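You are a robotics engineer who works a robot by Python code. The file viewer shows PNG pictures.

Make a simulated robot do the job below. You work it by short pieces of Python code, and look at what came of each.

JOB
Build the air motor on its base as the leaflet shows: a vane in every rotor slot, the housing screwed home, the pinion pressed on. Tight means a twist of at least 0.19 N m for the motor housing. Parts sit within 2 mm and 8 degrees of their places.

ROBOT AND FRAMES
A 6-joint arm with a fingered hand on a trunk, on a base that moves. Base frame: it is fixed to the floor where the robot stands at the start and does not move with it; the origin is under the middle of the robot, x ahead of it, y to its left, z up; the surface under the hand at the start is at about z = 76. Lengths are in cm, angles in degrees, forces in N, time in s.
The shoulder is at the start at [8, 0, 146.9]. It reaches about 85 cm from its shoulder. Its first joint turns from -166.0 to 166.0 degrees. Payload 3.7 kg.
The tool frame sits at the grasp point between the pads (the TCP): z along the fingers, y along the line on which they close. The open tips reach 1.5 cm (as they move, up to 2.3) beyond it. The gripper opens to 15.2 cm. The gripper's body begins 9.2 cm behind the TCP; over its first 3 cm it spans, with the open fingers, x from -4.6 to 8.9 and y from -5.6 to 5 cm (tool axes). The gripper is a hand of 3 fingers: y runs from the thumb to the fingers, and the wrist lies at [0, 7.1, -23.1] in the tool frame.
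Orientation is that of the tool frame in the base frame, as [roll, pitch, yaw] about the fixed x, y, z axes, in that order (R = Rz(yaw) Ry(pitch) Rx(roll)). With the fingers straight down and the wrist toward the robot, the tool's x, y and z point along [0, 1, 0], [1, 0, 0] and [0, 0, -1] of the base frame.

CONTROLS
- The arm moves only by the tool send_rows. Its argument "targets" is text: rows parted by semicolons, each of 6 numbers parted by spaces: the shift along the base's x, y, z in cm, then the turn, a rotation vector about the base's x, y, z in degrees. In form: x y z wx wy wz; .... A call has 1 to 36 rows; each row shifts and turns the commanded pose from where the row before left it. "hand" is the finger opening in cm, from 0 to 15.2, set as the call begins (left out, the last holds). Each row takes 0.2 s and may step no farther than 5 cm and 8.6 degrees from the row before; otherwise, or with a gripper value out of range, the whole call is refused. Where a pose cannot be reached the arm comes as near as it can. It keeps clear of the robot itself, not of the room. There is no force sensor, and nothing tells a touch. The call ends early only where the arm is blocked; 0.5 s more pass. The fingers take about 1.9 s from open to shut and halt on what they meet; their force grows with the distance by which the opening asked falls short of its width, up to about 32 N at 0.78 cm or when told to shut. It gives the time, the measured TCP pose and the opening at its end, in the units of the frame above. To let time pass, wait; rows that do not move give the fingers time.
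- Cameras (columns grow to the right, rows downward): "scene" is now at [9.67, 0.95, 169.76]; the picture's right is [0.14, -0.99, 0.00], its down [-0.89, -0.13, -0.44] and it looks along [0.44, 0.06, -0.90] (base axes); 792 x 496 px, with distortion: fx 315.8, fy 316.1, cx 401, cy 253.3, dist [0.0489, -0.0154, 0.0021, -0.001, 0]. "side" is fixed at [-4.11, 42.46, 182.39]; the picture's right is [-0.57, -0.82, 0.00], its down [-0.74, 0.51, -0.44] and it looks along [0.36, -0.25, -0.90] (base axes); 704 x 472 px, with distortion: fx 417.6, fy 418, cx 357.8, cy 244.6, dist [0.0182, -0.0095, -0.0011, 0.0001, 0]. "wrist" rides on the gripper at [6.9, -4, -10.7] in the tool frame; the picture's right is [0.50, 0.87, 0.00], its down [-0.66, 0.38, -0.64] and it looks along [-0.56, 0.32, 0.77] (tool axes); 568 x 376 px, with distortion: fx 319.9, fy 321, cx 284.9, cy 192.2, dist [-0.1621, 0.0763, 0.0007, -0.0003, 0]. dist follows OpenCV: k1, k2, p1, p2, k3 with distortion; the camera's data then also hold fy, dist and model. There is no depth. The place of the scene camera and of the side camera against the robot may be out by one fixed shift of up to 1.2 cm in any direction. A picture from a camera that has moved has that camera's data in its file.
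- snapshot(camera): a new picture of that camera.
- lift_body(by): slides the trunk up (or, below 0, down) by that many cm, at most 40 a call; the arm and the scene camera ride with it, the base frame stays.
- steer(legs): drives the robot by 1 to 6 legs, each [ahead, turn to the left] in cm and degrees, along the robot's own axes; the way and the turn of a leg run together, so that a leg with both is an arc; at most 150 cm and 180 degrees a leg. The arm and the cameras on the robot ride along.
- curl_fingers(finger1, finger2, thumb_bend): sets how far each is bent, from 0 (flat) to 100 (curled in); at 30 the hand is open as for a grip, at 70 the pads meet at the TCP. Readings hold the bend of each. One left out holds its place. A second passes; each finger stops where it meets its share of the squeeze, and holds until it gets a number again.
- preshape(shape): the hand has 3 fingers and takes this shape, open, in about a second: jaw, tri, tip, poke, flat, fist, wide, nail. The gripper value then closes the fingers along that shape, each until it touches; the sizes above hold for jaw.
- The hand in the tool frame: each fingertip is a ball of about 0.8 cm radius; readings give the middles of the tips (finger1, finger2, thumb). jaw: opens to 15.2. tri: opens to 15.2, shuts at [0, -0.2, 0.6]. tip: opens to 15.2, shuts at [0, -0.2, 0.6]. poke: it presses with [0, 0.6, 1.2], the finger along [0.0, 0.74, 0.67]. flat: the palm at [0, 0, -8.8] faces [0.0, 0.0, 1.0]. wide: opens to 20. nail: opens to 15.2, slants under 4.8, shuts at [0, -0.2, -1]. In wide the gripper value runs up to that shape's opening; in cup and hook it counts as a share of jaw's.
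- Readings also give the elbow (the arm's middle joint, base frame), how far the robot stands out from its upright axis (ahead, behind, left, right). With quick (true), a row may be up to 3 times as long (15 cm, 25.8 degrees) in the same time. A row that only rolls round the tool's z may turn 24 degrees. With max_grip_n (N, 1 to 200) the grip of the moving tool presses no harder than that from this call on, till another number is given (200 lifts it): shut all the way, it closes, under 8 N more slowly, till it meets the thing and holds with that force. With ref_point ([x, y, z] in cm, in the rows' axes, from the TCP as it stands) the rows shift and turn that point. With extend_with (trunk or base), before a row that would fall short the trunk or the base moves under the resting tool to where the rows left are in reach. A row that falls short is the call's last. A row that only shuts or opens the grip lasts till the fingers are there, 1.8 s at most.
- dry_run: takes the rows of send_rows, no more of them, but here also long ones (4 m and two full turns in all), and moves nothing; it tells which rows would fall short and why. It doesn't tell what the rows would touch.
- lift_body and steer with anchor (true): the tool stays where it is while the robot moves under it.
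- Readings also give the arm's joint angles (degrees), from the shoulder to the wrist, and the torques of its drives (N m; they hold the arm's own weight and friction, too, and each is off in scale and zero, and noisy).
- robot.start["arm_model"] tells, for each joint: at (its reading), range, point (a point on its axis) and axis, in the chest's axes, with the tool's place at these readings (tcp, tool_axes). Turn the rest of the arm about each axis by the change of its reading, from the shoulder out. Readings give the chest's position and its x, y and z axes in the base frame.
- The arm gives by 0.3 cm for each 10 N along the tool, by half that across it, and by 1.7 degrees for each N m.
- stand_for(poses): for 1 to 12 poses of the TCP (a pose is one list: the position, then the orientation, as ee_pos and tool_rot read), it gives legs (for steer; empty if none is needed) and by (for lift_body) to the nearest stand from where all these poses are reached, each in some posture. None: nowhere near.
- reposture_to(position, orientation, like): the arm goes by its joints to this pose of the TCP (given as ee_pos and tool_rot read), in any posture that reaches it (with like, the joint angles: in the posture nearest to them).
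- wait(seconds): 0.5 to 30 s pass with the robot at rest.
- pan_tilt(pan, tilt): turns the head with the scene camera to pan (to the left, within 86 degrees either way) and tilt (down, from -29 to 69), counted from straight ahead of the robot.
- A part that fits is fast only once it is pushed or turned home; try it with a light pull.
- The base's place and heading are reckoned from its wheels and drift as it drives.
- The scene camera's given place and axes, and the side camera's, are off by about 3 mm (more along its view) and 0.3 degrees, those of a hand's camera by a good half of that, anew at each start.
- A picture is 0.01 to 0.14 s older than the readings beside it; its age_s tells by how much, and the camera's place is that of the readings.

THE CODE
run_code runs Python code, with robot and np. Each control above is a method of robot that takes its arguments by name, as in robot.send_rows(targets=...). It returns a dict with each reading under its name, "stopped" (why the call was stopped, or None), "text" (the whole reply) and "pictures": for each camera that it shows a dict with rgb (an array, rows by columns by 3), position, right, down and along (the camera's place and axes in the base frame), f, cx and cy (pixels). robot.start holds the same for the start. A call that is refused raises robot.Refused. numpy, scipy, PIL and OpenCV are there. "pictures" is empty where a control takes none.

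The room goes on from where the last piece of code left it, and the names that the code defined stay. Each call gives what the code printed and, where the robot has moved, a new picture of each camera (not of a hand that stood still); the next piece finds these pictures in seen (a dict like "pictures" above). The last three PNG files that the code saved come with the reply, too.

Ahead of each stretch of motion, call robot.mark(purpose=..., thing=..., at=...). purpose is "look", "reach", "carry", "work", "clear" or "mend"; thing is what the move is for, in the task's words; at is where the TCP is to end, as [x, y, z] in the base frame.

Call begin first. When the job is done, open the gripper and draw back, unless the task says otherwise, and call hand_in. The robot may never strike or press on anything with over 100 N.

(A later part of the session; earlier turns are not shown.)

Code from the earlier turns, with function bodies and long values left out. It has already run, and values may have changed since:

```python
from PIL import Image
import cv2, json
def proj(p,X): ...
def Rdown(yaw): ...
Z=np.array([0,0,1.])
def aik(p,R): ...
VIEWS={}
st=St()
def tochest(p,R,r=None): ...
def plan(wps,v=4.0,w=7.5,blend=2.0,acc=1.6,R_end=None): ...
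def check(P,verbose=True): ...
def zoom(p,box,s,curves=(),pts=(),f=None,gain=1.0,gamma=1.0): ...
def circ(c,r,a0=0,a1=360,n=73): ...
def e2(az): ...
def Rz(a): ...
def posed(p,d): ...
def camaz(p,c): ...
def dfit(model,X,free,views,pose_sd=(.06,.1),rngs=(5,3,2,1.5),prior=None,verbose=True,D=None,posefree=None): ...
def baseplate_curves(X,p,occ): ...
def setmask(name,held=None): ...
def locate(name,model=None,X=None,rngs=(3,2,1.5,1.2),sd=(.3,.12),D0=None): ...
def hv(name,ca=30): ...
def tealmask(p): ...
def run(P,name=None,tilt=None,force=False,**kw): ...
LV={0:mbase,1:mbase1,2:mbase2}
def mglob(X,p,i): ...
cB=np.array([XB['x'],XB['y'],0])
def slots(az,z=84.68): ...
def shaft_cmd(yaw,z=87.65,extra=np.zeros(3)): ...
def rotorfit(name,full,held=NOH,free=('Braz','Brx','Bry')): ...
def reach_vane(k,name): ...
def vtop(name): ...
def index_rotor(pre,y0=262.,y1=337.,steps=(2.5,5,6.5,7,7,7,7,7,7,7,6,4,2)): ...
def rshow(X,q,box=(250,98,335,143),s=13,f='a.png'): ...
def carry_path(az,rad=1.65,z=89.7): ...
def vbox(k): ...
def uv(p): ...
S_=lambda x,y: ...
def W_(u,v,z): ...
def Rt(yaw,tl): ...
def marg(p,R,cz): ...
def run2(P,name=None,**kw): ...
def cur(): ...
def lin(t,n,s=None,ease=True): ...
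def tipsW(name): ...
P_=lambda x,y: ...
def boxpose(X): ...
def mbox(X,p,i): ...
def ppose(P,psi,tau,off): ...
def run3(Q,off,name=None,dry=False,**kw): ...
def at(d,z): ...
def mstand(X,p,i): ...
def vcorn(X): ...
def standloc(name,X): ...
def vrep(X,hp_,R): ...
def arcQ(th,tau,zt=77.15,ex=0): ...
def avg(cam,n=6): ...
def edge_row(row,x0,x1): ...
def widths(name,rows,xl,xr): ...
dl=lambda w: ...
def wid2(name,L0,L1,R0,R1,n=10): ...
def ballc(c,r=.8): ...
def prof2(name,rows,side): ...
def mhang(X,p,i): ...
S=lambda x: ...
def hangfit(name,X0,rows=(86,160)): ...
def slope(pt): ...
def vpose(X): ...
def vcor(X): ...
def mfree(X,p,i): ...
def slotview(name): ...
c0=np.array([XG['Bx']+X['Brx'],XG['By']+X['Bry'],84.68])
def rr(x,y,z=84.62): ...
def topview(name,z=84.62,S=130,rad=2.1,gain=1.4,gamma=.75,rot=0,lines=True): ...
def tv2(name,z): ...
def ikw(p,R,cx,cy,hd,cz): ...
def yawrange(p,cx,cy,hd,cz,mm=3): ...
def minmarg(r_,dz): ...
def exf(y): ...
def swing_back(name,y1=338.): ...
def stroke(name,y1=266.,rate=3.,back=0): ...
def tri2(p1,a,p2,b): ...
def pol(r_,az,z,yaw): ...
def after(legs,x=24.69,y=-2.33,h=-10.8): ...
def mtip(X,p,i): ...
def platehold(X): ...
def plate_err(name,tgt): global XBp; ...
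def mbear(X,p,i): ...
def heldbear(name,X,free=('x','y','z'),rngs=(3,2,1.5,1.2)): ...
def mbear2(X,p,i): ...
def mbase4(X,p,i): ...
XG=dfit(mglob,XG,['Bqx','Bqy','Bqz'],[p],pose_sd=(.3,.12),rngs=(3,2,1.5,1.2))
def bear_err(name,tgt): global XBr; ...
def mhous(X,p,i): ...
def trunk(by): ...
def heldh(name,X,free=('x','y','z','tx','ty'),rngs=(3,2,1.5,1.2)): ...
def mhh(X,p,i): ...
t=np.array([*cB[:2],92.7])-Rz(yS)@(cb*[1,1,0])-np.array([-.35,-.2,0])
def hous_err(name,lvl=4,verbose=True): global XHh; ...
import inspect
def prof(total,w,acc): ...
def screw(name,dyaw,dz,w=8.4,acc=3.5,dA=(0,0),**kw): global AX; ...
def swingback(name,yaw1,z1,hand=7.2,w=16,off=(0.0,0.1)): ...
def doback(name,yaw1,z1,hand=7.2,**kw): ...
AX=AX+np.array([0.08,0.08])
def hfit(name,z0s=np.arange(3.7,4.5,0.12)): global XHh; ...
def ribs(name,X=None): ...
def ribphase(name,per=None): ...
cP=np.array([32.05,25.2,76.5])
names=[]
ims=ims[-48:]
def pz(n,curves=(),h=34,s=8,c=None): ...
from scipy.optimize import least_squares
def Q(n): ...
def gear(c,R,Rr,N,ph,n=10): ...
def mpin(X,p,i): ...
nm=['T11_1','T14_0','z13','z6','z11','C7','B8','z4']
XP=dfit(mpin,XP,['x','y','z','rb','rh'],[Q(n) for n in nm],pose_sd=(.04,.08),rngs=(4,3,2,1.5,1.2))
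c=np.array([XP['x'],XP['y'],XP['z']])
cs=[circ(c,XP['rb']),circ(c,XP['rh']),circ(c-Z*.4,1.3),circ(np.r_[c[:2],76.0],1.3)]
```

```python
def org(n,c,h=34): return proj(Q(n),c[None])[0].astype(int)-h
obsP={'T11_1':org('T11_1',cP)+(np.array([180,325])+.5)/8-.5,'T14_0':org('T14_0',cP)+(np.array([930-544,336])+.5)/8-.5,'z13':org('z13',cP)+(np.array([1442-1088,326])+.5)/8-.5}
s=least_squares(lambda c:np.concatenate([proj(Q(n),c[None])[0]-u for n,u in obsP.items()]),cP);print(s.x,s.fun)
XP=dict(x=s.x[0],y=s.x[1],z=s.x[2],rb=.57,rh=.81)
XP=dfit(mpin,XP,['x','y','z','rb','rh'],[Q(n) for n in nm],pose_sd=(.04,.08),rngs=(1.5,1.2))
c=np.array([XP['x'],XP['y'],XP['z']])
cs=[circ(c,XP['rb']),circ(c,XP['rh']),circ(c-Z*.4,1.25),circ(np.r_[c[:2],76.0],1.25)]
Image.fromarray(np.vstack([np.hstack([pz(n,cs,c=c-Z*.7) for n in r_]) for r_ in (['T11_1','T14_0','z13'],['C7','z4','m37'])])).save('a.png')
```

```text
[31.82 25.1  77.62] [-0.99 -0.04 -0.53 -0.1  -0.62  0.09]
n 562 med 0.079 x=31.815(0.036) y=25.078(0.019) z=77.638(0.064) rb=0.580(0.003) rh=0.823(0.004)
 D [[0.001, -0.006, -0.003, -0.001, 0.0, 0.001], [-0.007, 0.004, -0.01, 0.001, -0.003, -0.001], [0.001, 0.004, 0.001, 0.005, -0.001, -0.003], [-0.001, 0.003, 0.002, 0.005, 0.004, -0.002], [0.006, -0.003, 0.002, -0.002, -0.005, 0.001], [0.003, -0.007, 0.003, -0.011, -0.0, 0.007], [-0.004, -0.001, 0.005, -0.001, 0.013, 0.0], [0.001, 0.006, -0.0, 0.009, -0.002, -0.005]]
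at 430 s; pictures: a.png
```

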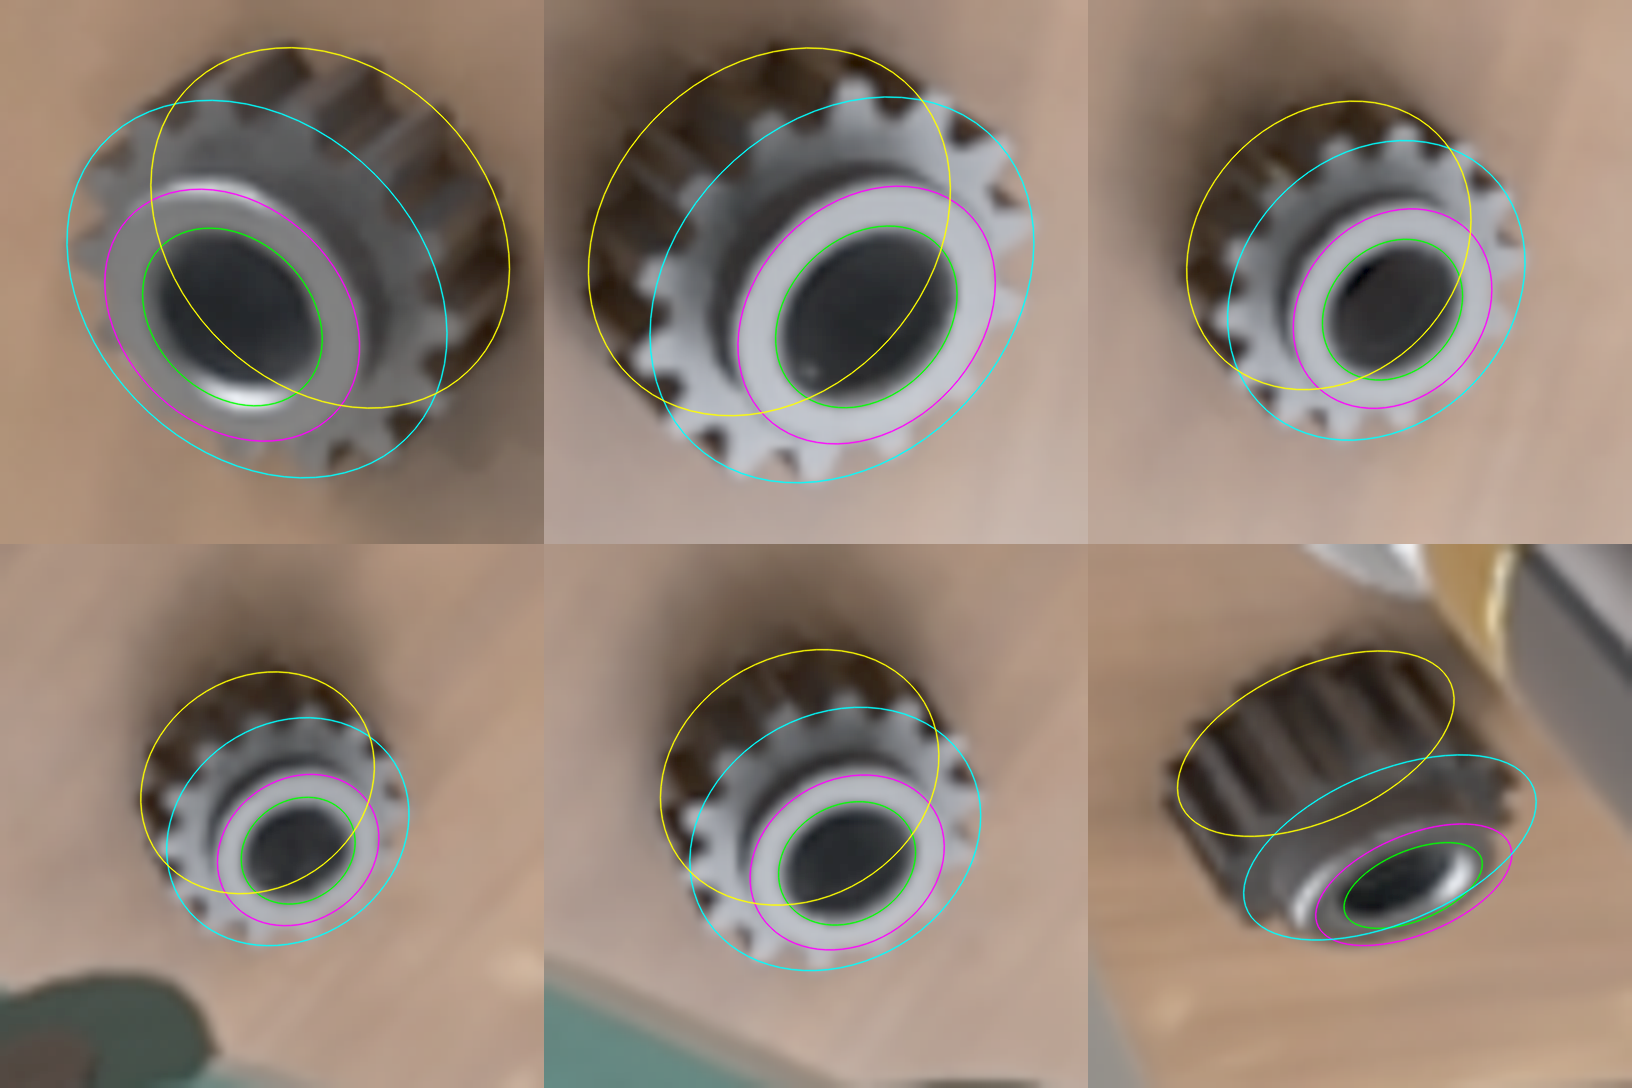

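```python
cP=np.array([31.815,25.078,77.63]);YP=246.
OFF=np.array([-0.33,-0.27,-0.05])
g=cP[:2]-(Rz(YP)@np.array([0.1,0.02,0]))[:2]-OFF[:2];print(g)
a=np.r_[AX];d=(g-a)/np.linalg.norm(g-a)
wps=[(*a,83.2,185),(*a,86.0,222),(*a,89.6,YP-6),(*(a+d*6.5),89.6,YP),(*g,87.0,YP),(*g,80.6,YP)]
P=plan(wps,v=3.0,w=8.0,blend=1.5,acc=1.2);print(np.round(P,1));check(P)
print([round(aik(*tochest(x[:3],Rdown(x[3])))[1],1) for x in P])
print(aik(*tochest(np.r_[g,77.6],Rdown(YP))),aik(*tochest(np.r_[a,91],Rdown(YP))))
```

```text
[32.17 25.45]
[[ 39.3  30.6  82.7 155.7]
 [ 39.3  30.6  82.8 160.9]
 [ 39.3  30.6  82.9 168.5]
 [ 39.3  30.6  83.  176.1]
 [ 39.3  30.6  83.2 183.8]
 [ 39.3  30.6  83.7 191.4]
 [ 39.3  30.6  84.3 199. ]
 [ 39.3  30.6  84.8 206.6]
 [ 39.3  30.6  85.4 214.2]
 [ 39.3  30.6  86.1 221.8]
 [ 39.3  30.6  87.5 229.4]
 [ 39.3  30.5  89.  237.1]
 [ 37.4  29.2  89.6 242.2]
 [ 35.1  27.5  89.6 244.8]
 [ 33.1  26.1  88.3 246. ]
 [ 32.2  25.5  85.7 246. ]
 [ 32.2  25.4  82.9 246. ]
 [ 32.2  25.4  81.2 246. ]
 [ 32.2  25.4  80.6 246. ]]
rows 19 min margin 2.2 at 13 end q [-113.4     9.51    0.     63.31  -31.47  -97.97  -50.99]
[np.float64(9.3), np.float64(9.3), np.float64(8.8), np.float64(8.2), np.float64(7.7), np.float64(6.4), np.float64(5.3), np.float64(4.9), np.float64(5.0), np.float64(5.5), np.float64(5.2), np.float64(5.3), np.float64(4.0), np.float64(2.2), np.float64(2.5), np.float64(6.2), np.float64(12.0), np.float64(15.7), np.float64(17.0)]
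(array([-113.4 ,   13.07,    0.  ,   50.71,  -31.13,  -90.25,  -46.28]), np.float64(24.754627194676402)) (array([-100.97,   12.92,    0.  ,   81.92,  -38.38, -108.99,  -74.35]), np.float64(6.0070623947813715))
at 430 s; pictures: none, as the robot has not moved
```

```python
YP=254.
g=cP[:2]-(Rz(YP)@np.array([0.1,0.02,0]))[:2]-OFF[:2]
wps=[(*a,83.2,185),(*a,86.0,228),(*a,89.6,YP-6),(*(a+d*6.5),89.6,YP),(*g,87.0,YP),(*g,80.6,YP)]
P=plan(wps,v=3.0,w=8.0,blend=1.5,acc=1.2);P=np.vstack([[*st.p,st.yaw],P])
robot.mark(purpose='reach',thing='pinion',at=[round(g[0],1),round(g[1],1),77.6])
r=run(P,'P1',hand=6.8)
zoom(VIEWS['P1'],(0,0,568,376),2,f='a.png');
```

```text
rows 21 min margin 5.5 at 8 end q [-114.36    7.9     0.     65.5   -34.18  -94.8   -57.  ]
t 435.3 stop None ee [31.8, 25.38, 80.54] [179.7, -0.1, -106.0] w 6.85 | cmd [32.15 25.45 80.6 ] 254.0
  q [-114.8, 7.5, 0.0, 66.4, -33.8, -95.3, -56.9] tq [-0.22, 5.42, -0.53, 2.4, -0.53, -0.46, -0.06] tips [[3.7, 2.13, 0.65], [-3.62, 2.09, 0.61], [0.04, -4.23, 0.62]] bend [52.0, 52.0, 52.0] chest [25.0, -2.44, 147.82] [24.69, -2.33, -10.8]
at 435 s; pictures: scene, wrist, side, a.png
```

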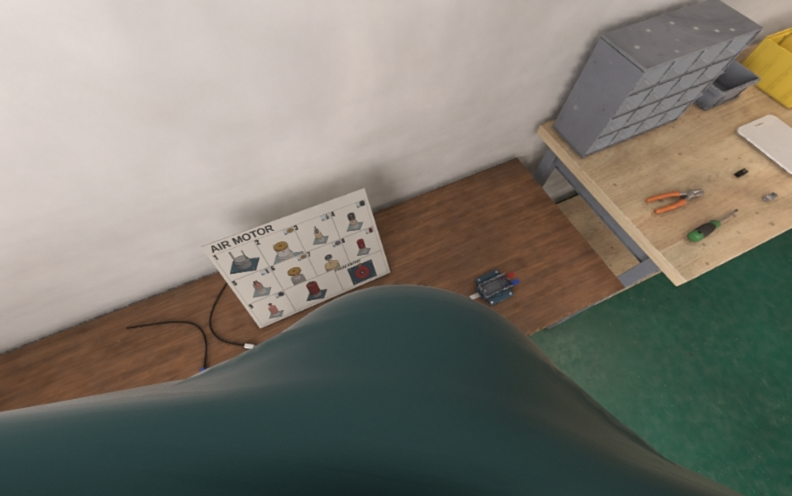

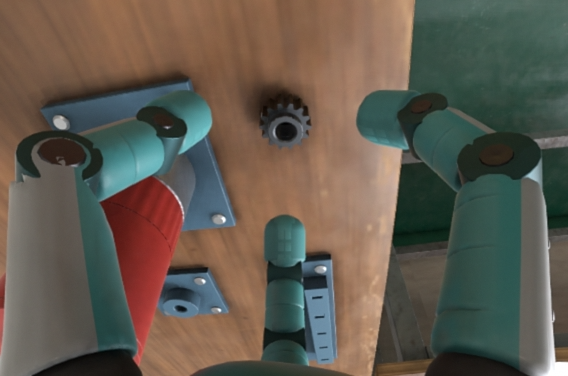

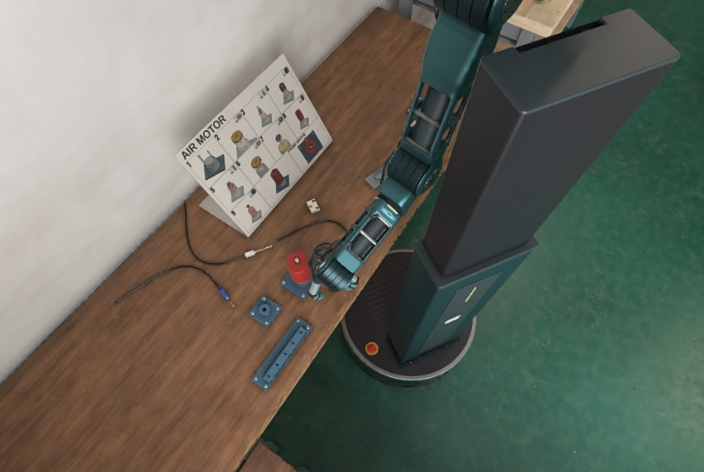

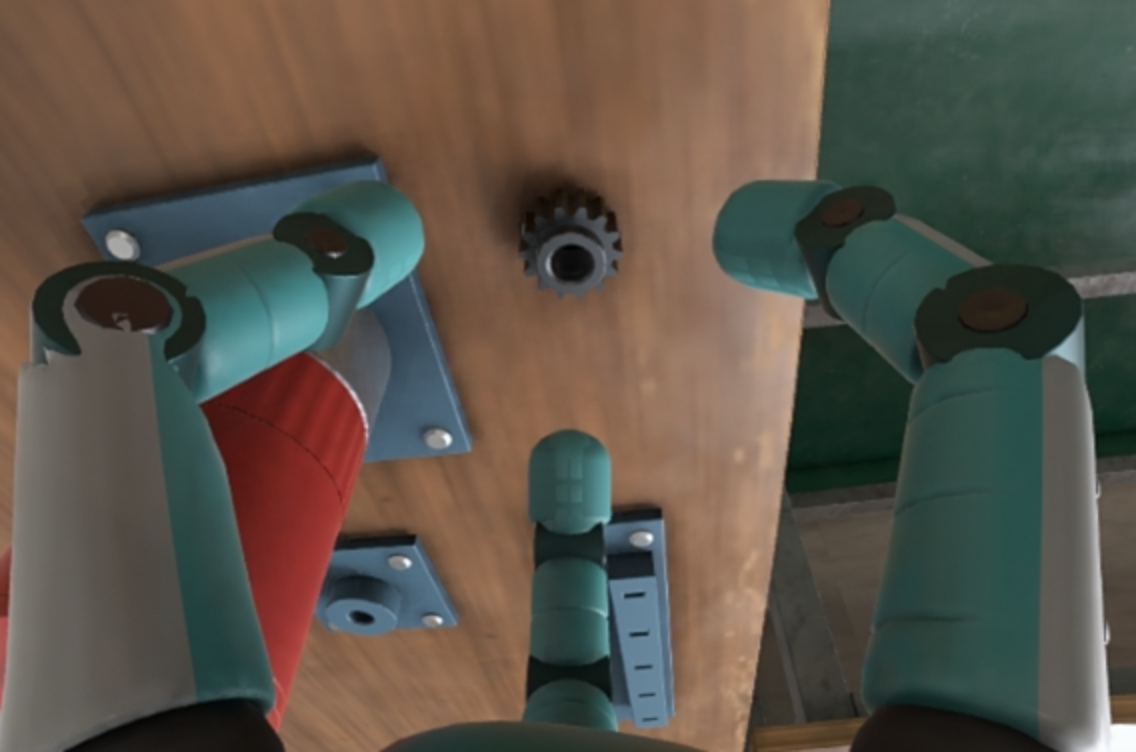

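```python
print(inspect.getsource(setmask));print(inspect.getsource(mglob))
def loc2(name,extra=None):
    """hand pose with the finished housing (and what is held) masked"""
    p=setmask(name,extra);q=p.get('q',p);m=np.zeros(p['mask'].shape,np.uint8)
    pts=np.vstack([circ(np.r_[cB[:2],z],3.05,0,360,36) for z in(79.3,86.9)])
    cv2.fillConvexPoly(m,cv2.convexHull(np.clip(np.round(proj(q,pts)),-2000,2000).astype(np.int32)),1);p['mask']=p['mask']|(m>0)
    p['lvl']=4;p['rot']=False;return locate(name,mglob,XG)
hp_,R=loc2('P1')
nm=['T11_1','T14_0','z13','z6','C7','z4','P1']
XP=dfit(mpin,XP,['x','y','z','rb','rh'],[Q(n) for n in nm],pose_sd=(.04,.08),rngs=(2,1.5,1.2))
c=np.array([XP['x'],XP['y'],XP['z']]);print('in hand',R.T@(c-hp_))
q=posed(Q('P1'),dfit.D[-1]);q['rgb']=VIEWS['P1']['rgb']
cs=[circ(c,XP['rb']),circ(c,XP['rh']),circ(np.r_[c[:2],77.05],1.28),circ(np.r_[c[:2],76.0],1.28)]
zoom(q,(250,85,320,155),12,curves=cs,gamma=.6,f='a.png');
```

```text
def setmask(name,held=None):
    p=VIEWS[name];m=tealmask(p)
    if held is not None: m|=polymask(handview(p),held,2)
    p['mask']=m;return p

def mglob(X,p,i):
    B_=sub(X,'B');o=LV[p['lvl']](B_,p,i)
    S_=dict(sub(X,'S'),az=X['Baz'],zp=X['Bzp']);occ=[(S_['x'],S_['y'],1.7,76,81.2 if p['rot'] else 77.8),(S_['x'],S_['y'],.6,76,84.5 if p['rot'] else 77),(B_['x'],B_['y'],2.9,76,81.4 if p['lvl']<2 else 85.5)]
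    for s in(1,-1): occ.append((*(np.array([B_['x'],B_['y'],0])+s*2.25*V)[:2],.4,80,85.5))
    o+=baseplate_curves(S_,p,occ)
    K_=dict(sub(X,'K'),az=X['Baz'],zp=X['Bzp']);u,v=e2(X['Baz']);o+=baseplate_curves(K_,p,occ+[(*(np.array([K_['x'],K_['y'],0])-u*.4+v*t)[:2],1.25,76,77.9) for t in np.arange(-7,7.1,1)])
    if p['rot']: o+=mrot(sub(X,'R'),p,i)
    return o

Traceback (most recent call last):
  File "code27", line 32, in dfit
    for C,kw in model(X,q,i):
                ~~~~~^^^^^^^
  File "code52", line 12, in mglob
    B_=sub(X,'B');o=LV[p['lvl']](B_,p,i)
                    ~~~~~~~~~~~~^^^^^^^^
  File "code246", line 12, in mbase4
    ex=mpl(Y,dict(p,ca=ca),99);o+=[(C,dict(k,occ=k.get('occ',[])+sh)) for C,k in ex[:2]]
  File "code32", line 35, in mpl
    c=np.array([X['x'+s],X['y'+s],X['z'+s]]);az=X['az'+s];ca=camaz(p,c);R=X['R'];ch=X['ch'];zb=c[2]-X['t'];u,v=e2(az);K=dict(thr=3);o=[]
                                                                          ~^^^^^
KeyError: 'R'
at 435 s; pictures: none, as the robot has not moved
```

```python
XN=dict(XP)
for k,v in list(globals().items()):
    if isinstance(v,dict) and 'ch' in v and 'R' in v and 't' in v: print(k,{a:round(float(b),3) for a,b in v.items() if np.isscalar(b)})
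```

```text
at 435 s; pictures: none, as the robot has not moved
```

```python
def mbase5(X,p,i):
    u,v=e2(X['az']);c=np.array([X['x'],X['y'],0]);inl=c+u*3.8
    occ=[(c[0],c[1],3.05,76,86.9),(inl[0],inl[1],1.3,77,79.2),(c[0],c[1],.62,85.7,88.2)]
    return baseplate_curves(X,p,occ)
if isinstance(LV,dict): LV[5]=mbase5
else: LV=list(LV)+[mbase5]
def loc2(name,extra=None):
    p=setmask(name,extra);q=p.get('q',p);m=np.zeros(p['mask'].shape,np.uint8)
    pts=np.vstack([circ(np.r_[cB[:2],z],3.05,0,360,36) for z in(79.3,86.9)])
    cv2.fillConvexPoly(m,cv2.convexHull(np.clip(np.round(proj(q,pts)),-2000,2000).astype(np.int32)),1);p['mask']=p['mask']|(m>0)
    p['lvl']=5;p['rot']=False;return locate(name,mglob,XG)
hp_,R=loc2('P1')
nm=['T11_1','T14_0','z13','z6','C7','z4','P1']
XN=dfit(mpin,XN,['x','y','z','rb','rh'],[Q(n) for n in nm],pose_sd=(.04,.08),rngs=(2,1.5,1.2))
c=np.array([XN['x'],XN['y'],XN['z']]);print('in hand',R.T@(c-hp_))
q=posed(Q('P1'),dfit.D[-1]);q['rgb']=VIEWS['P1']['rgb']
cs=[circ(c,XN['rb']),circ(c,XN['rh']),circ(np.r_[c[:2],77.05],1.28),circ(np.r_[c[:2],76.0],1.28)]
zoom(q,(250,85,320,155),12,curves=cs,gamma=.6,f='a.png');
```

```text
n 117 med 0.106 
 D [[0.092, -0.003, -0.019, 0.064, -0.027, -0.001]]
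 hand [31.844, 25.376, 80.665] [  -0.33    0.   -105.98] minus cmd [-0.309, -0.074, 0.065] dyaw 0.02
n 469 med 0.075 x=31.840(0.028) y=25.079(0.020) z=77.669(0.051) rb=0.580(0.003) rh=0.823(0.004)
 D [[0.018, -0.016, 0.003, -0.015, -0.018, 0.013], [-0.0, 0.007, -0.009, 0.005, -0.008, -0.004], [0.006, 0.006, -0.0, 0.007, -0.008, -0.005], [0.004, 0.005, 0.001, 0.007, -0.004, -0.004], [0.006, -0.008, 0.002, -0.012, -0.007, 0.008], [0.005, 0.007, -0.001, 0.011, -0.007, -0.007], [-0.039, -0.001, 0.004, 0.001, 0.037, 0.021]]
in hand [ 0.29  0.1  -2.99]
at 435 s; pictures: a.png
```

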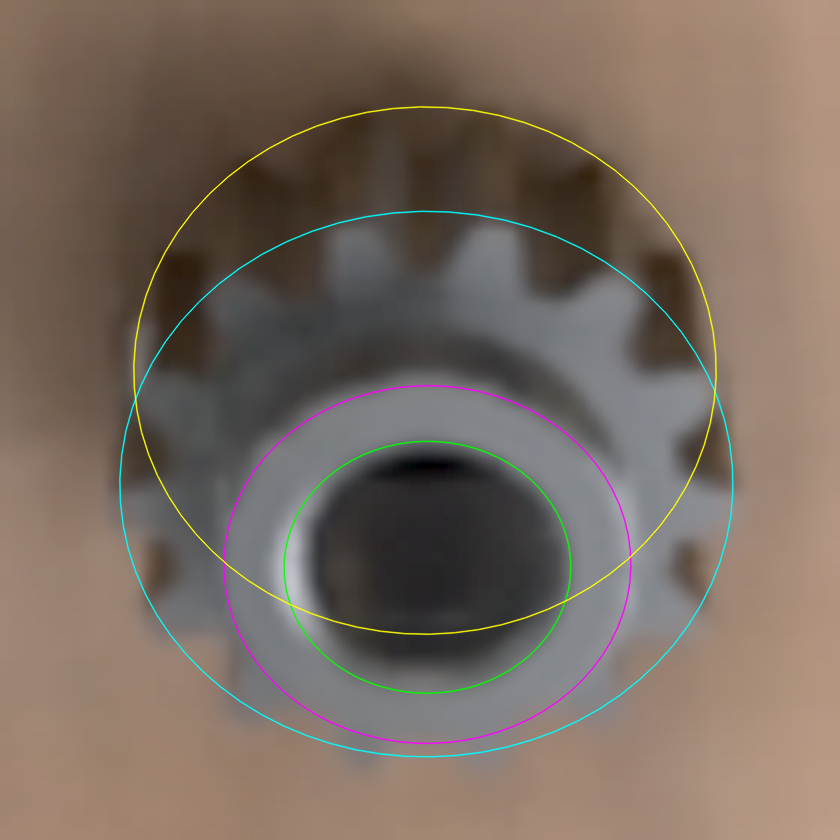

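```python
print({k:round(float(v),2) for k,v in XG.items() if k.startswith('B')})
t=st.p+[0.02,-0.19,0]
P=np.array([[*(st.p[:2]+(t-st.p)[:2]*f),z,YP] for f,z in((.4,80.2),(.8,79.3),(1,78.4),(1,77.85),(1,77.7))])
r=run(P,'P2',hand=3.8)
hp_,R=loc2('P2')
def heldpin(name,X,free=('x','y','z'),rngs=(3,2,1.5,1.2)):
    return dfit(mpin,X,list(free),[hv(name)],pose_sd=None,rngs=rngs)
c0=R.T@(c-hp_);print(c0)
XNh=heldpin('P2',dict(XN,x=c0[0],y=c0[1],z=c0[2]),free=('x','y'),rngs=(2,1.5,1.2))
zoom(VIEWS['P2'],(170,60,400,280),4,f='a.png');
```

```text
Traceback (most recent call last):
  File "code290", line 1, in <module>
    print({k:round(float(v),2) for k,v in XG.items() if k.startswith('B')})
                   ~~~~~^^^
TypeError: float() argument must be a string or a real number, not 'tuple'
at 435 s; pictures: none, as the robot has not moved
```

```python
t=st.p+[0.02,-0.19,0]
P=np.array([[*(st.p[:2]+(t-st.p)[:2]*f),z,YP] for f,z in((.4,80.2),(.8,79.3),(1,78.4),(1,77.85),(1,77.7))])
r=run(P,'P2',hand=3.8)
hp_,R=loc2('P2')
def heldpin(name,X,free=('x','y','z'),rngs=(3,2,1.5,1.2)):
    return dfit(mpin,X,list(free),[hv(name)],pose_sd=None,rngs=rngs)
c0=R.T@(c-hp_);print(c0)
XNh=heldpin('P2',dict(XN,x=c0[0],y=c0[1],z=c0[2]),free=('x','y'),rngs=(2,1.5,1.2))
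zoom(VIEWS['P2'],(170,60,400,280),4,f='a.png');
```

```text
rows 5 min margin 21.1 at 0 end q [-114.5    10.73    0.     54.39  -34.05  -87.99  -52.21]
t 436.7 stop None ee [31.91, 25.02, 77.74] [179.7, -0.1, -106.0] w 3.93 | cmd [32.17 25.26 77.7 ] 254.0
  q [-114.9, 10.0, 0.0, 55.6, -33.6, -88.5, -52.2] tq [-0.21, 6.13, -0.5, 2.22, -0.46, -0.44, -0.05] tips [[2.41, 1.42, 0.67], [-2.32, 1.28, 0.63], [-0.06, -2.7, 0.61]] bend [60.0, 60.0, 60.0] chest [25.0, -2.45, 147.82] [24.69, -2.33, -10.8]
n 123 med 0.166 
 D [[0.213, -0.065, 0.032, -0.059, -0.004, 0.225]]
 hand [31.965, 25.078, 77.732] [  -0.32   -0.1  -105.77] minus cmd [-0.208, -0.182, 0.032] dyaw 0.23
[ 0.03 -0.12 -0.06]
n 27 med 0.279 x=0.064(0.011) y=-0.168(0.008)
at 437 s; pictures: scene, wrist, side, a.png
```

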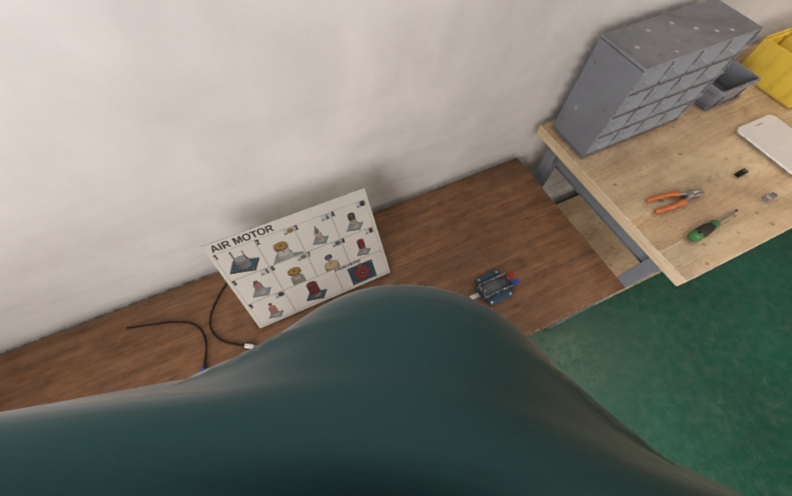

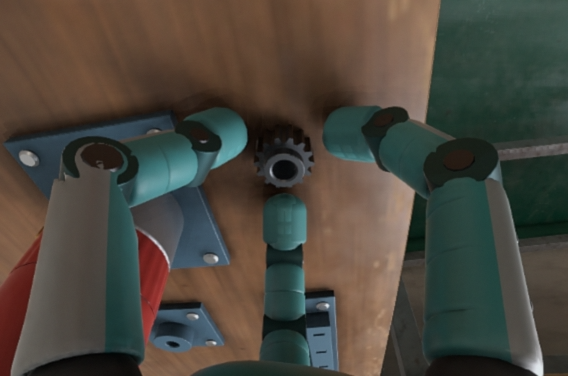

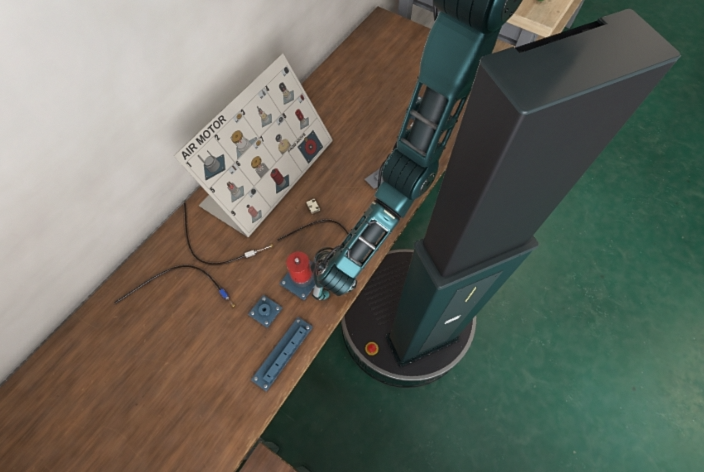

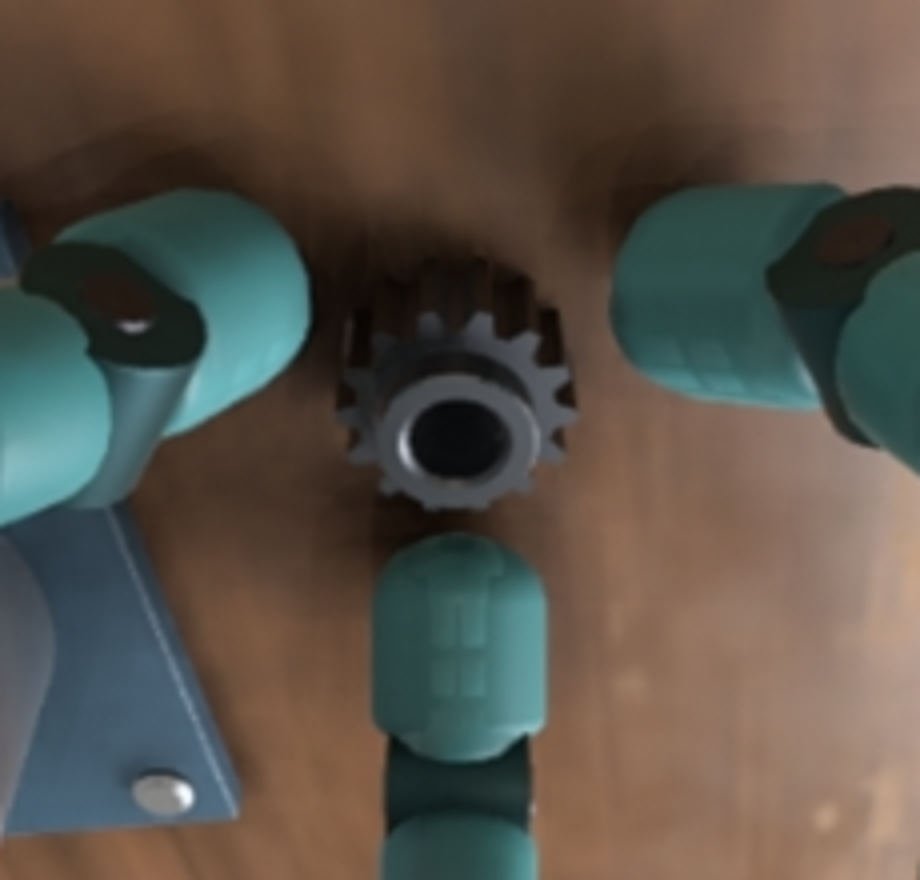

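```python
def hv0(name):
    h=hv(name);h.pop('mask');return h
def heldpin(name,X,free=('x','y','z'),rngs=(3,2,1.5,1.2)):
    return dfit(mpin,X,list(free),[hv0(name)],pose_sd=None,rngs=rngs)
h=hv0('P2');s=least_squares(lambda v:proj(h,np.array([[v[0],v[1],-0.07]]))[0]-[284.5,169.6],[0,0]);print(s.x)
XNh=heldpin('P2',dict(XN,x=s.x[0],y=s.x[1],z=-0.07),free=('x','y'),rngs=(1.5,1.2))
def pshow(name,X,f='a.png',box=(235,110,335,210),s=9):
    c=np.array([X['x'],X['y'],X['z']]);cs=[circ(c,X['rb']),circ(c,X['rh']),circ(c-Z*.5,1.29),circ(c-Z*1.65,1.29)]
    return zoom(hv0(name),box,s,curves=cs,gamma=.6,f=f)
pshow('P2',XNh);
```

```text
[0.15 0.11]
n 35 med 0.239 x=0.123(0.009) y=0.107(0.007)
at 437 s; pictures: a.png
```

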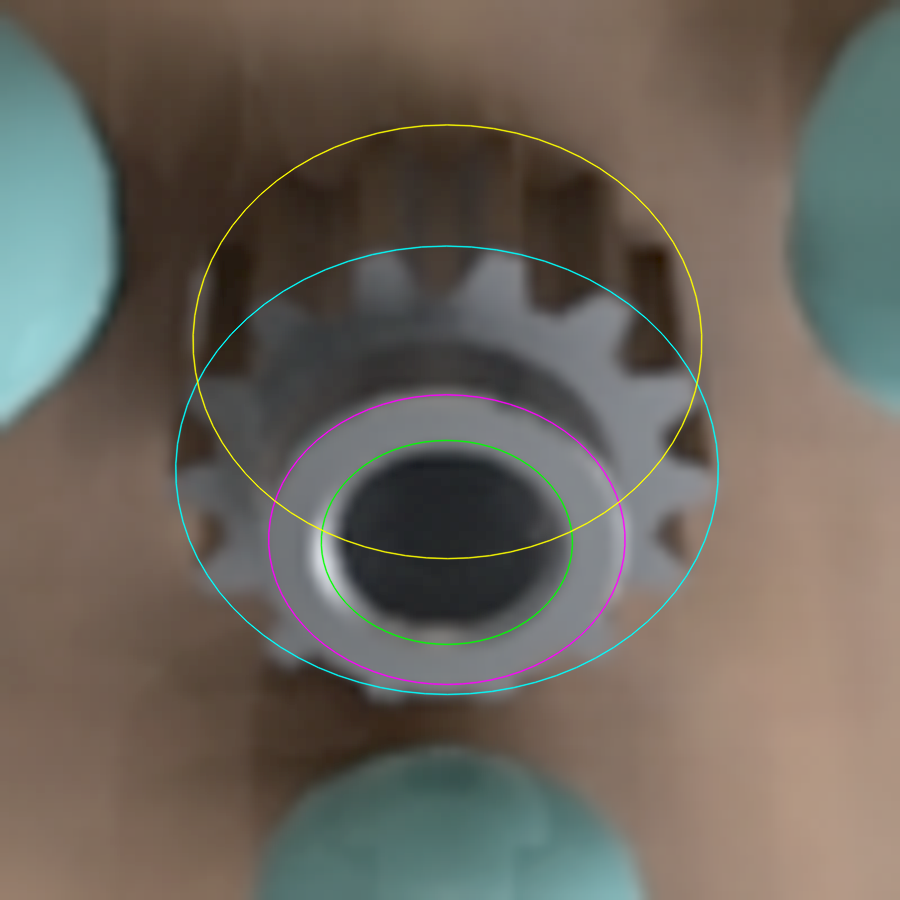

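```python
P=np.array([[*(st.p+[0,0,-0.12]),YP],[*(st.p+[0,0,-0.12]),YP]])
r=run(P,'P3',hand=0,max_grip_n=10)
XNh=heldpin('P3',dict(XNh,z=0.03),free=('x','y'),rngs=(2,1.5,1.2))
pshow('P3',XNh);
```

```text
rows 2 min margin 27.3 at 0 end q [-114.49   10.91    0.     53.82  -34.06  -87.66  -52.  ]
t 437.6 stop None ee [31.75, 25.13, 77.62] [179.7, 0.0, -106.0] w 2.09 | cmd [32.17 25.26 77.58] 254.0
  q [-114.9, 10.2, 0.0, 55.3, -33.6, -88.3, -52.1] tq [-0.3, 5.15, -0.53, 1.86, -0.35, -0.56, -0.12] tips [[1.67, 1.0, 0.7], [-1.57, 0.84, 0.7], [0.01, -2.01, 0.6]] bend [64.0, 64.0, 64.0] chest [25.0, -2.46, 147.82] [24.69, -2.33, -10.8]
n 55 med 0.101 x=0.157(0.006) y=0.101(0.005)
at 438 s; pictures: scene, wrist, side, a.png
```

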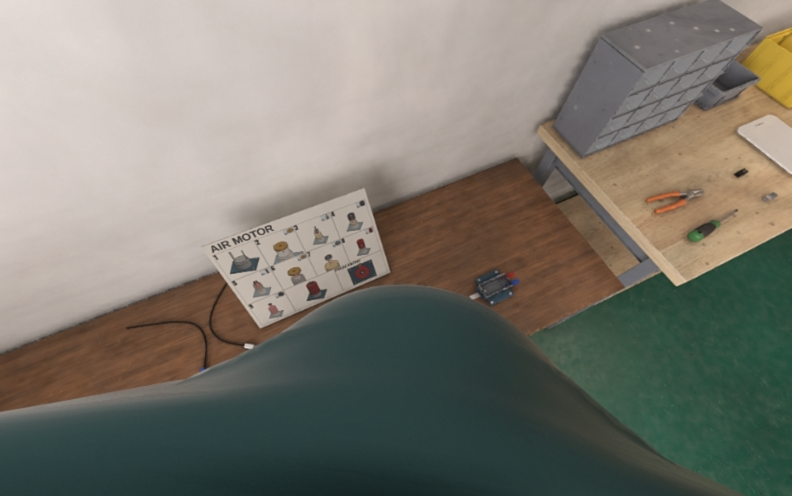

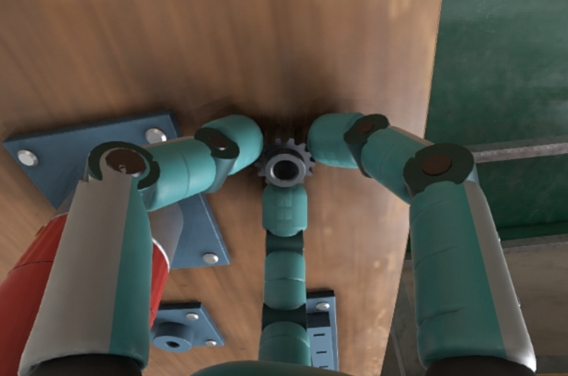

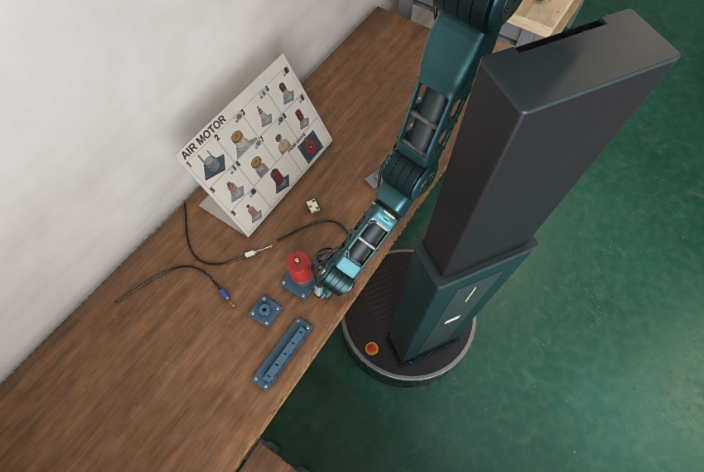

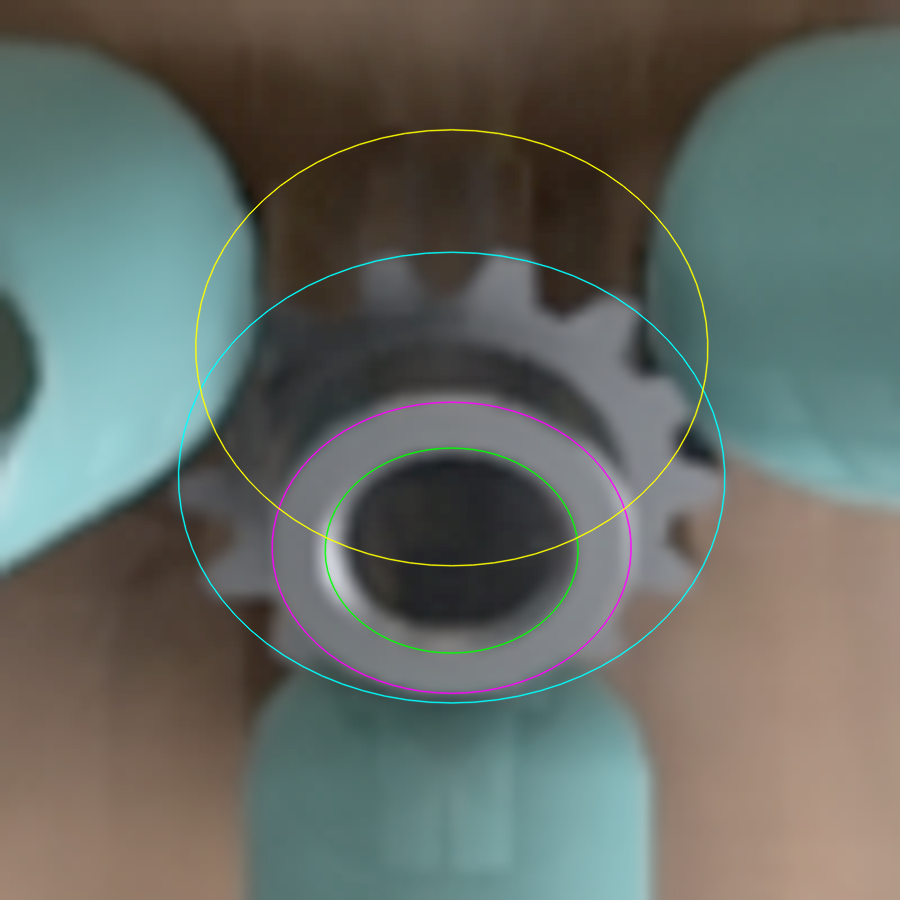

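```python
robot.mark(purpose='carry',thing='pinion',at=[39.3,30.6,88.5])
P=np.array([[*(st.p+[0,0,dz]),YP] for dz in(0.3,0.9,1.6,2.0)])
r=run(P,'P4')
XNh=heldpin('P4',XNh,free=('x','y'),rngs=(2,1.5,1.2))
pshow('P4',XNh);
```

```text
rows 4 min margin 22.4 at 3 end q [-114.49    8.55    0.     62.14  -34.07  -92.6   -55.34]
t 438.9 stop None ee [31.87, 25.04, 79.53] [179.7, -0.1, -106.0] w 2.22 | cmd [32.17 25.26 79.58] 254.0
  q [-114.9, 7.8, 0.0, 63.4, -33.7, -93.1, -55.3] tq [-0.5, 6.14, -0.49, 2.12, -0.43, -0.48, 0.0] tips [[1.66, 0.94, 0.6], [-1.55, 0.83, 0.6], [0.04, -1.92, 0.6]] bend [65.0, 66.0, 64.0] chest [25.01, -2.44, 147.82] [24.69, -2.33, -10.8]
n 53 med 0.218 x=0.138(0.006) y=0.108(0.007)
at 439 s; pictures: scene, wrist, side, a.png
```

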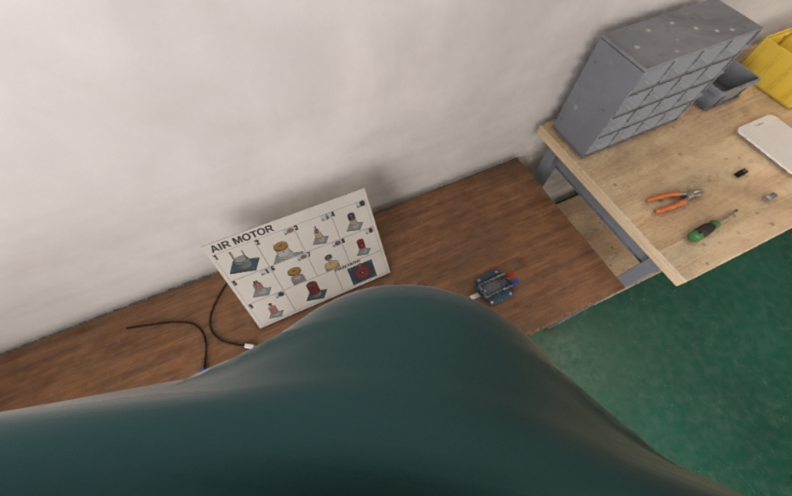

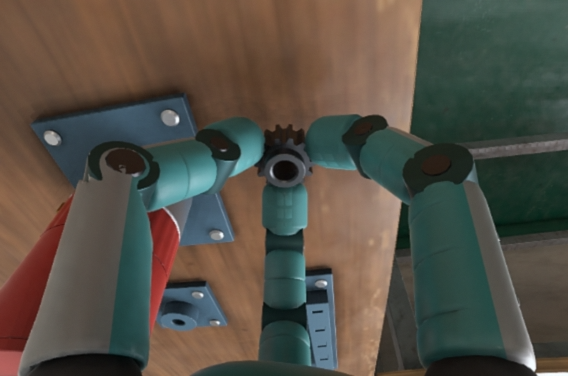

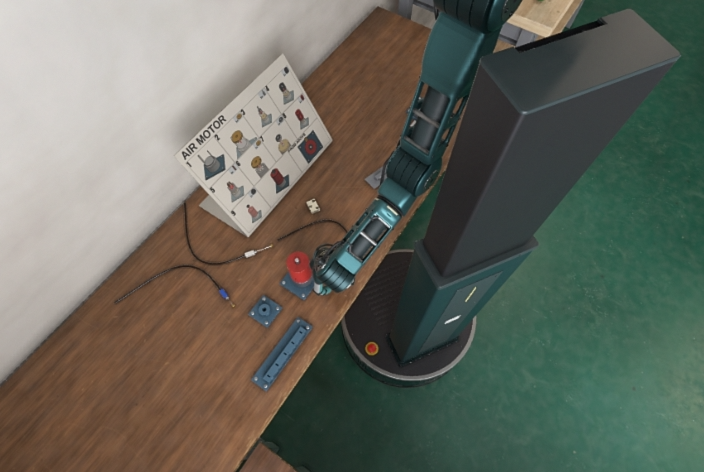

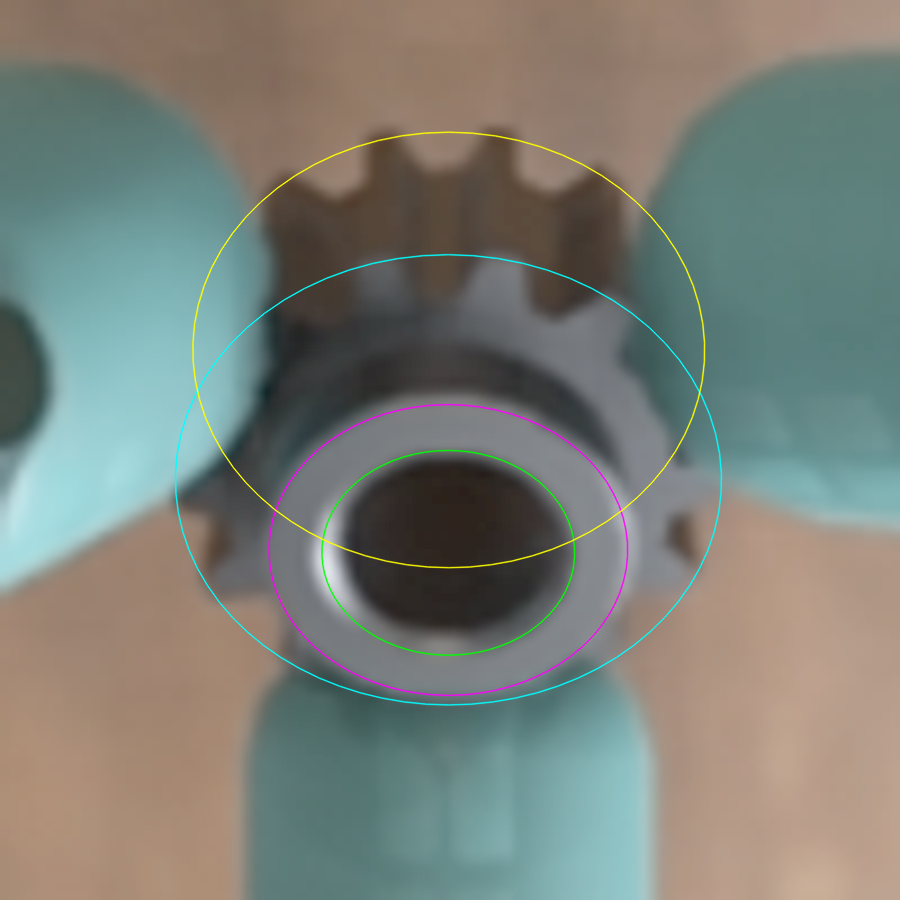

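```python
YQ=280.
s0=st.p.copy();gq=np.array([39.14,30.70])
wps=[(s0[0],s0[1],86.0,YP),(s0[0]+0.9,s0[1]+0.7,91.3,266),(*gq,92.2,YQ)]
P=plan(wps,v=3.0,w=7.5,blend=2.5,acc=1.0);print(np.round(P,1))
r=run(P,'P5')
XNh=heldpin('P5',XNh,free=('x','y'),rngs=(2,1.5,1.2))
heldP=lambda:np.vstack([circ(np.array([XNh['x'],XNh['y'],XNh['z']+dz]),1.35,0,360,24) for dz in(0,-1.65)])
hp_,R=loc2('P5',heldP())
zoom(VIEWS['P5'],(170,20,400,240),4,f='a.png');
```

```text
[[ 32.2  25.3  80.2 254. ]
 [ 32.2  25.3  81.7 254. ]
 [ 32.2  25.3  84.1 254.1]
 [ 32.3  25.4  86.7 256.3]
 [ 32.7  25.7  89.3 261.4]
 [ 34.   26.7  91.2 267.8]
 [ 36.   28.3  91.7 272.9]
 [ 37.8  29.6  92.  276.8]
 [ 38.8  30.4  92.1 279.2]
 [ 39.1  30.7  92.2 280. ]]
rows 10 min margin 8.0 at 4 end q [-102.18    6.02    0.     93.78  -39.46  -91.91 -103.04]
t 441.3 stop None ee [38.8, 30.6, 92.27] [179.9, 0.0, -80.0] w 2.2 | cmd [39.14 30.7  92.2 ] 280.0
  q [-102.6, 5.6, 0.0, 94.5, -39.5, -92.4, -103.0] tq [-0.46, 6.11, -0.5, 3.13, -0.72, 0.23, 0.02] tips [[1.52, 0.89, 0.64], [-1.55, 0.83, 0.6], [0.04, -1.92, 0.6]] bend [65.0, 66.0, 64.0] chest [25.0, -2.45, 147.82] [24.69, -2.33, -10.8]
n 58 med 0.160 x=0.135(0.006) y=0.098(0.006)
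n 83 med 0.124 
 D [[-0.032, -0.01, -0.013, -0.009, -0.051, -0.005]]
 hand [38.763, 30.581, 92.241] [ -0.09   0.06 -80.05] minus cmd [-0.377, -0.119, 0.041] dyaw -0.05
at 441 s; pictures: scene, wrist, side, a.png
```

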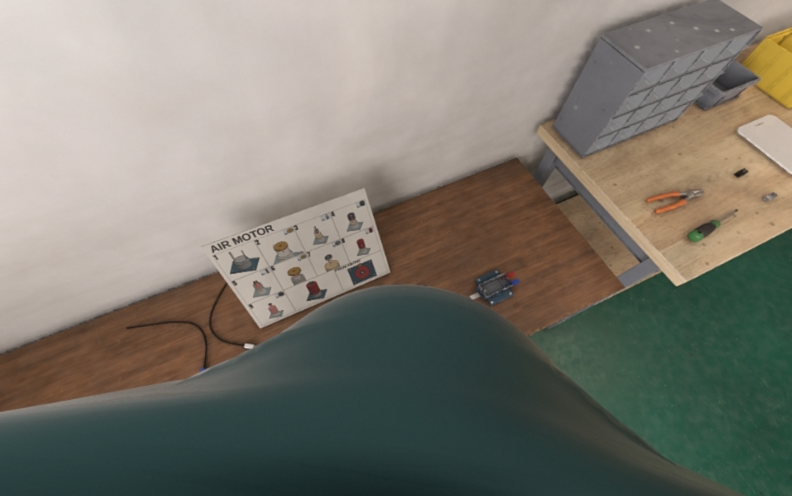

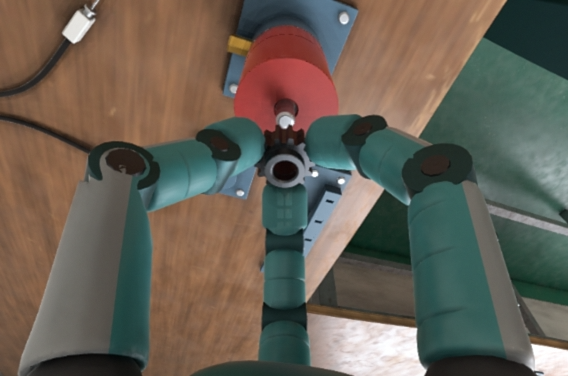

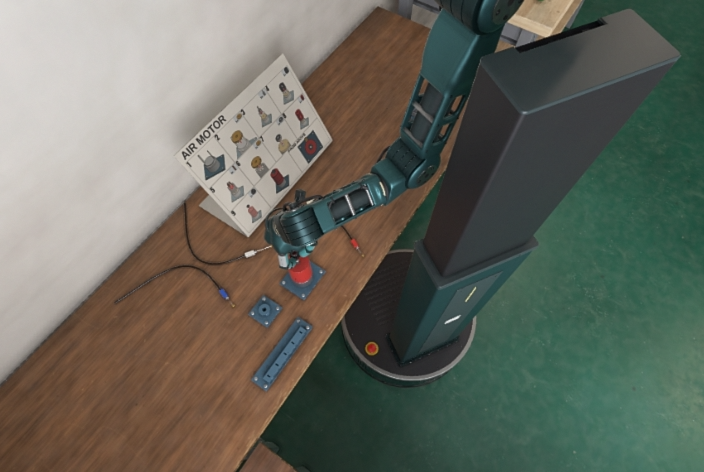

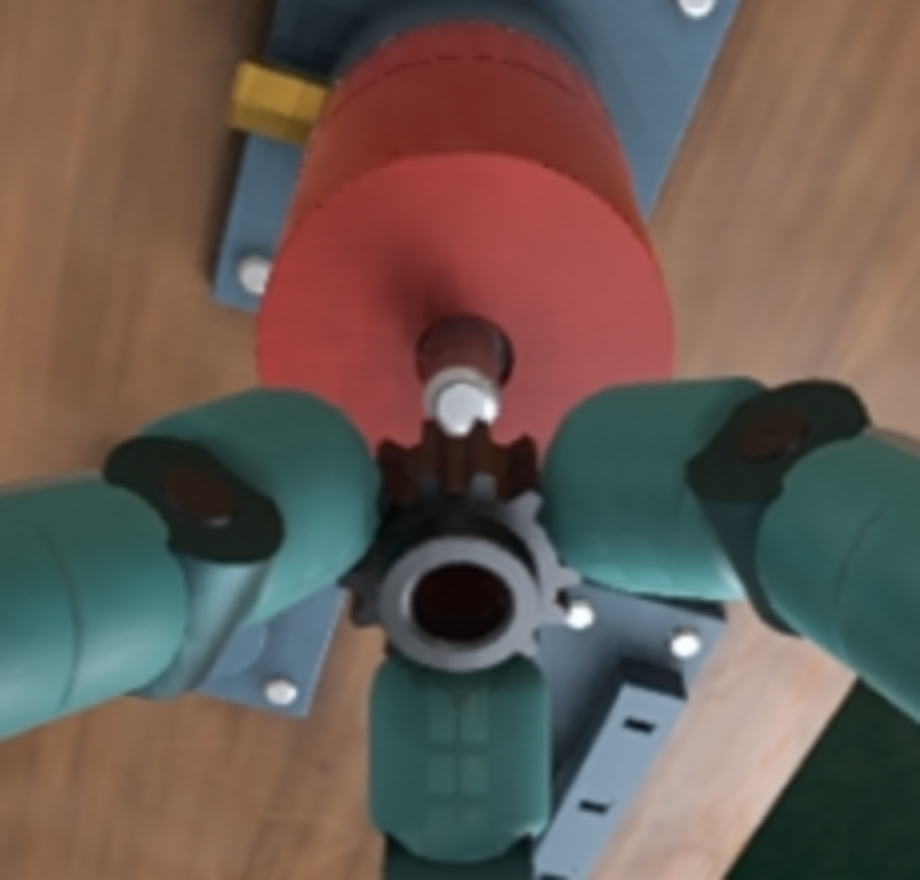

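```python
def mlid(X,p,i):
    c=np.array([X['x'],X['y'],X['z']]);ca=np.round(camaz(p,c)/2)*2
    return [(circ(c-Z*.02,2.83,ca-60,ca+60,40),dict(thr=2)),(circ(c-Z*.02,2.85,ca+75,ca+100,10),dict(thr=3)),(circ(c-Z*.02,2.85,ca-100,ca-75,10),dict(thr=3))]
def mtip(X,p,i):
    c=np.array([X['x'],X['y'],X['z']]);ca=np.round(camaz(p,c)/2)*2
    return [(circ(c,X['r'],ca-120,ca+120,30),dict(thr=4)),(circ(c-Z*X['h'],X['R'],ca-95,ca+95,30),dict(thr=4))]
q=Q('P5');q['mask']=tealmask(q)
XL=dfit(mlid,dict(x=cB[0],y=cB[1],z=86.82),['x','y'],[q],pose_sd=None,rngs=(2,1.5,1.2))
XT=dfit(mtip,dict(x=38.94,y=30.33,z=88.08,r=.36,R=.5,h=.14),['x','y','r'],[Q('P5')],pose_sd=None,rngs=(2,1.5,1.2))
pw=hp_+R@np.array([XNh['x'],XNh['y'],XNh['z']-1.65]);print('pinion bottom',pw)
cs=[c_ for c_,k in mlid(XL,q,0)+mtip(XT,q,0)]
zoom(q,(225,45,345,145),9,curves=cs,f='a.png');
```

```text
n 50 med 0.219 x=38.935(0.009) y=30.294(0.007)
n 49 med 0.139 x=38.929(0.007) y=30.364(0.009) r=0.311(0.009)
pinion bottom [38.88 30.47 90.62]
at 441 s; pictures: a.png
```

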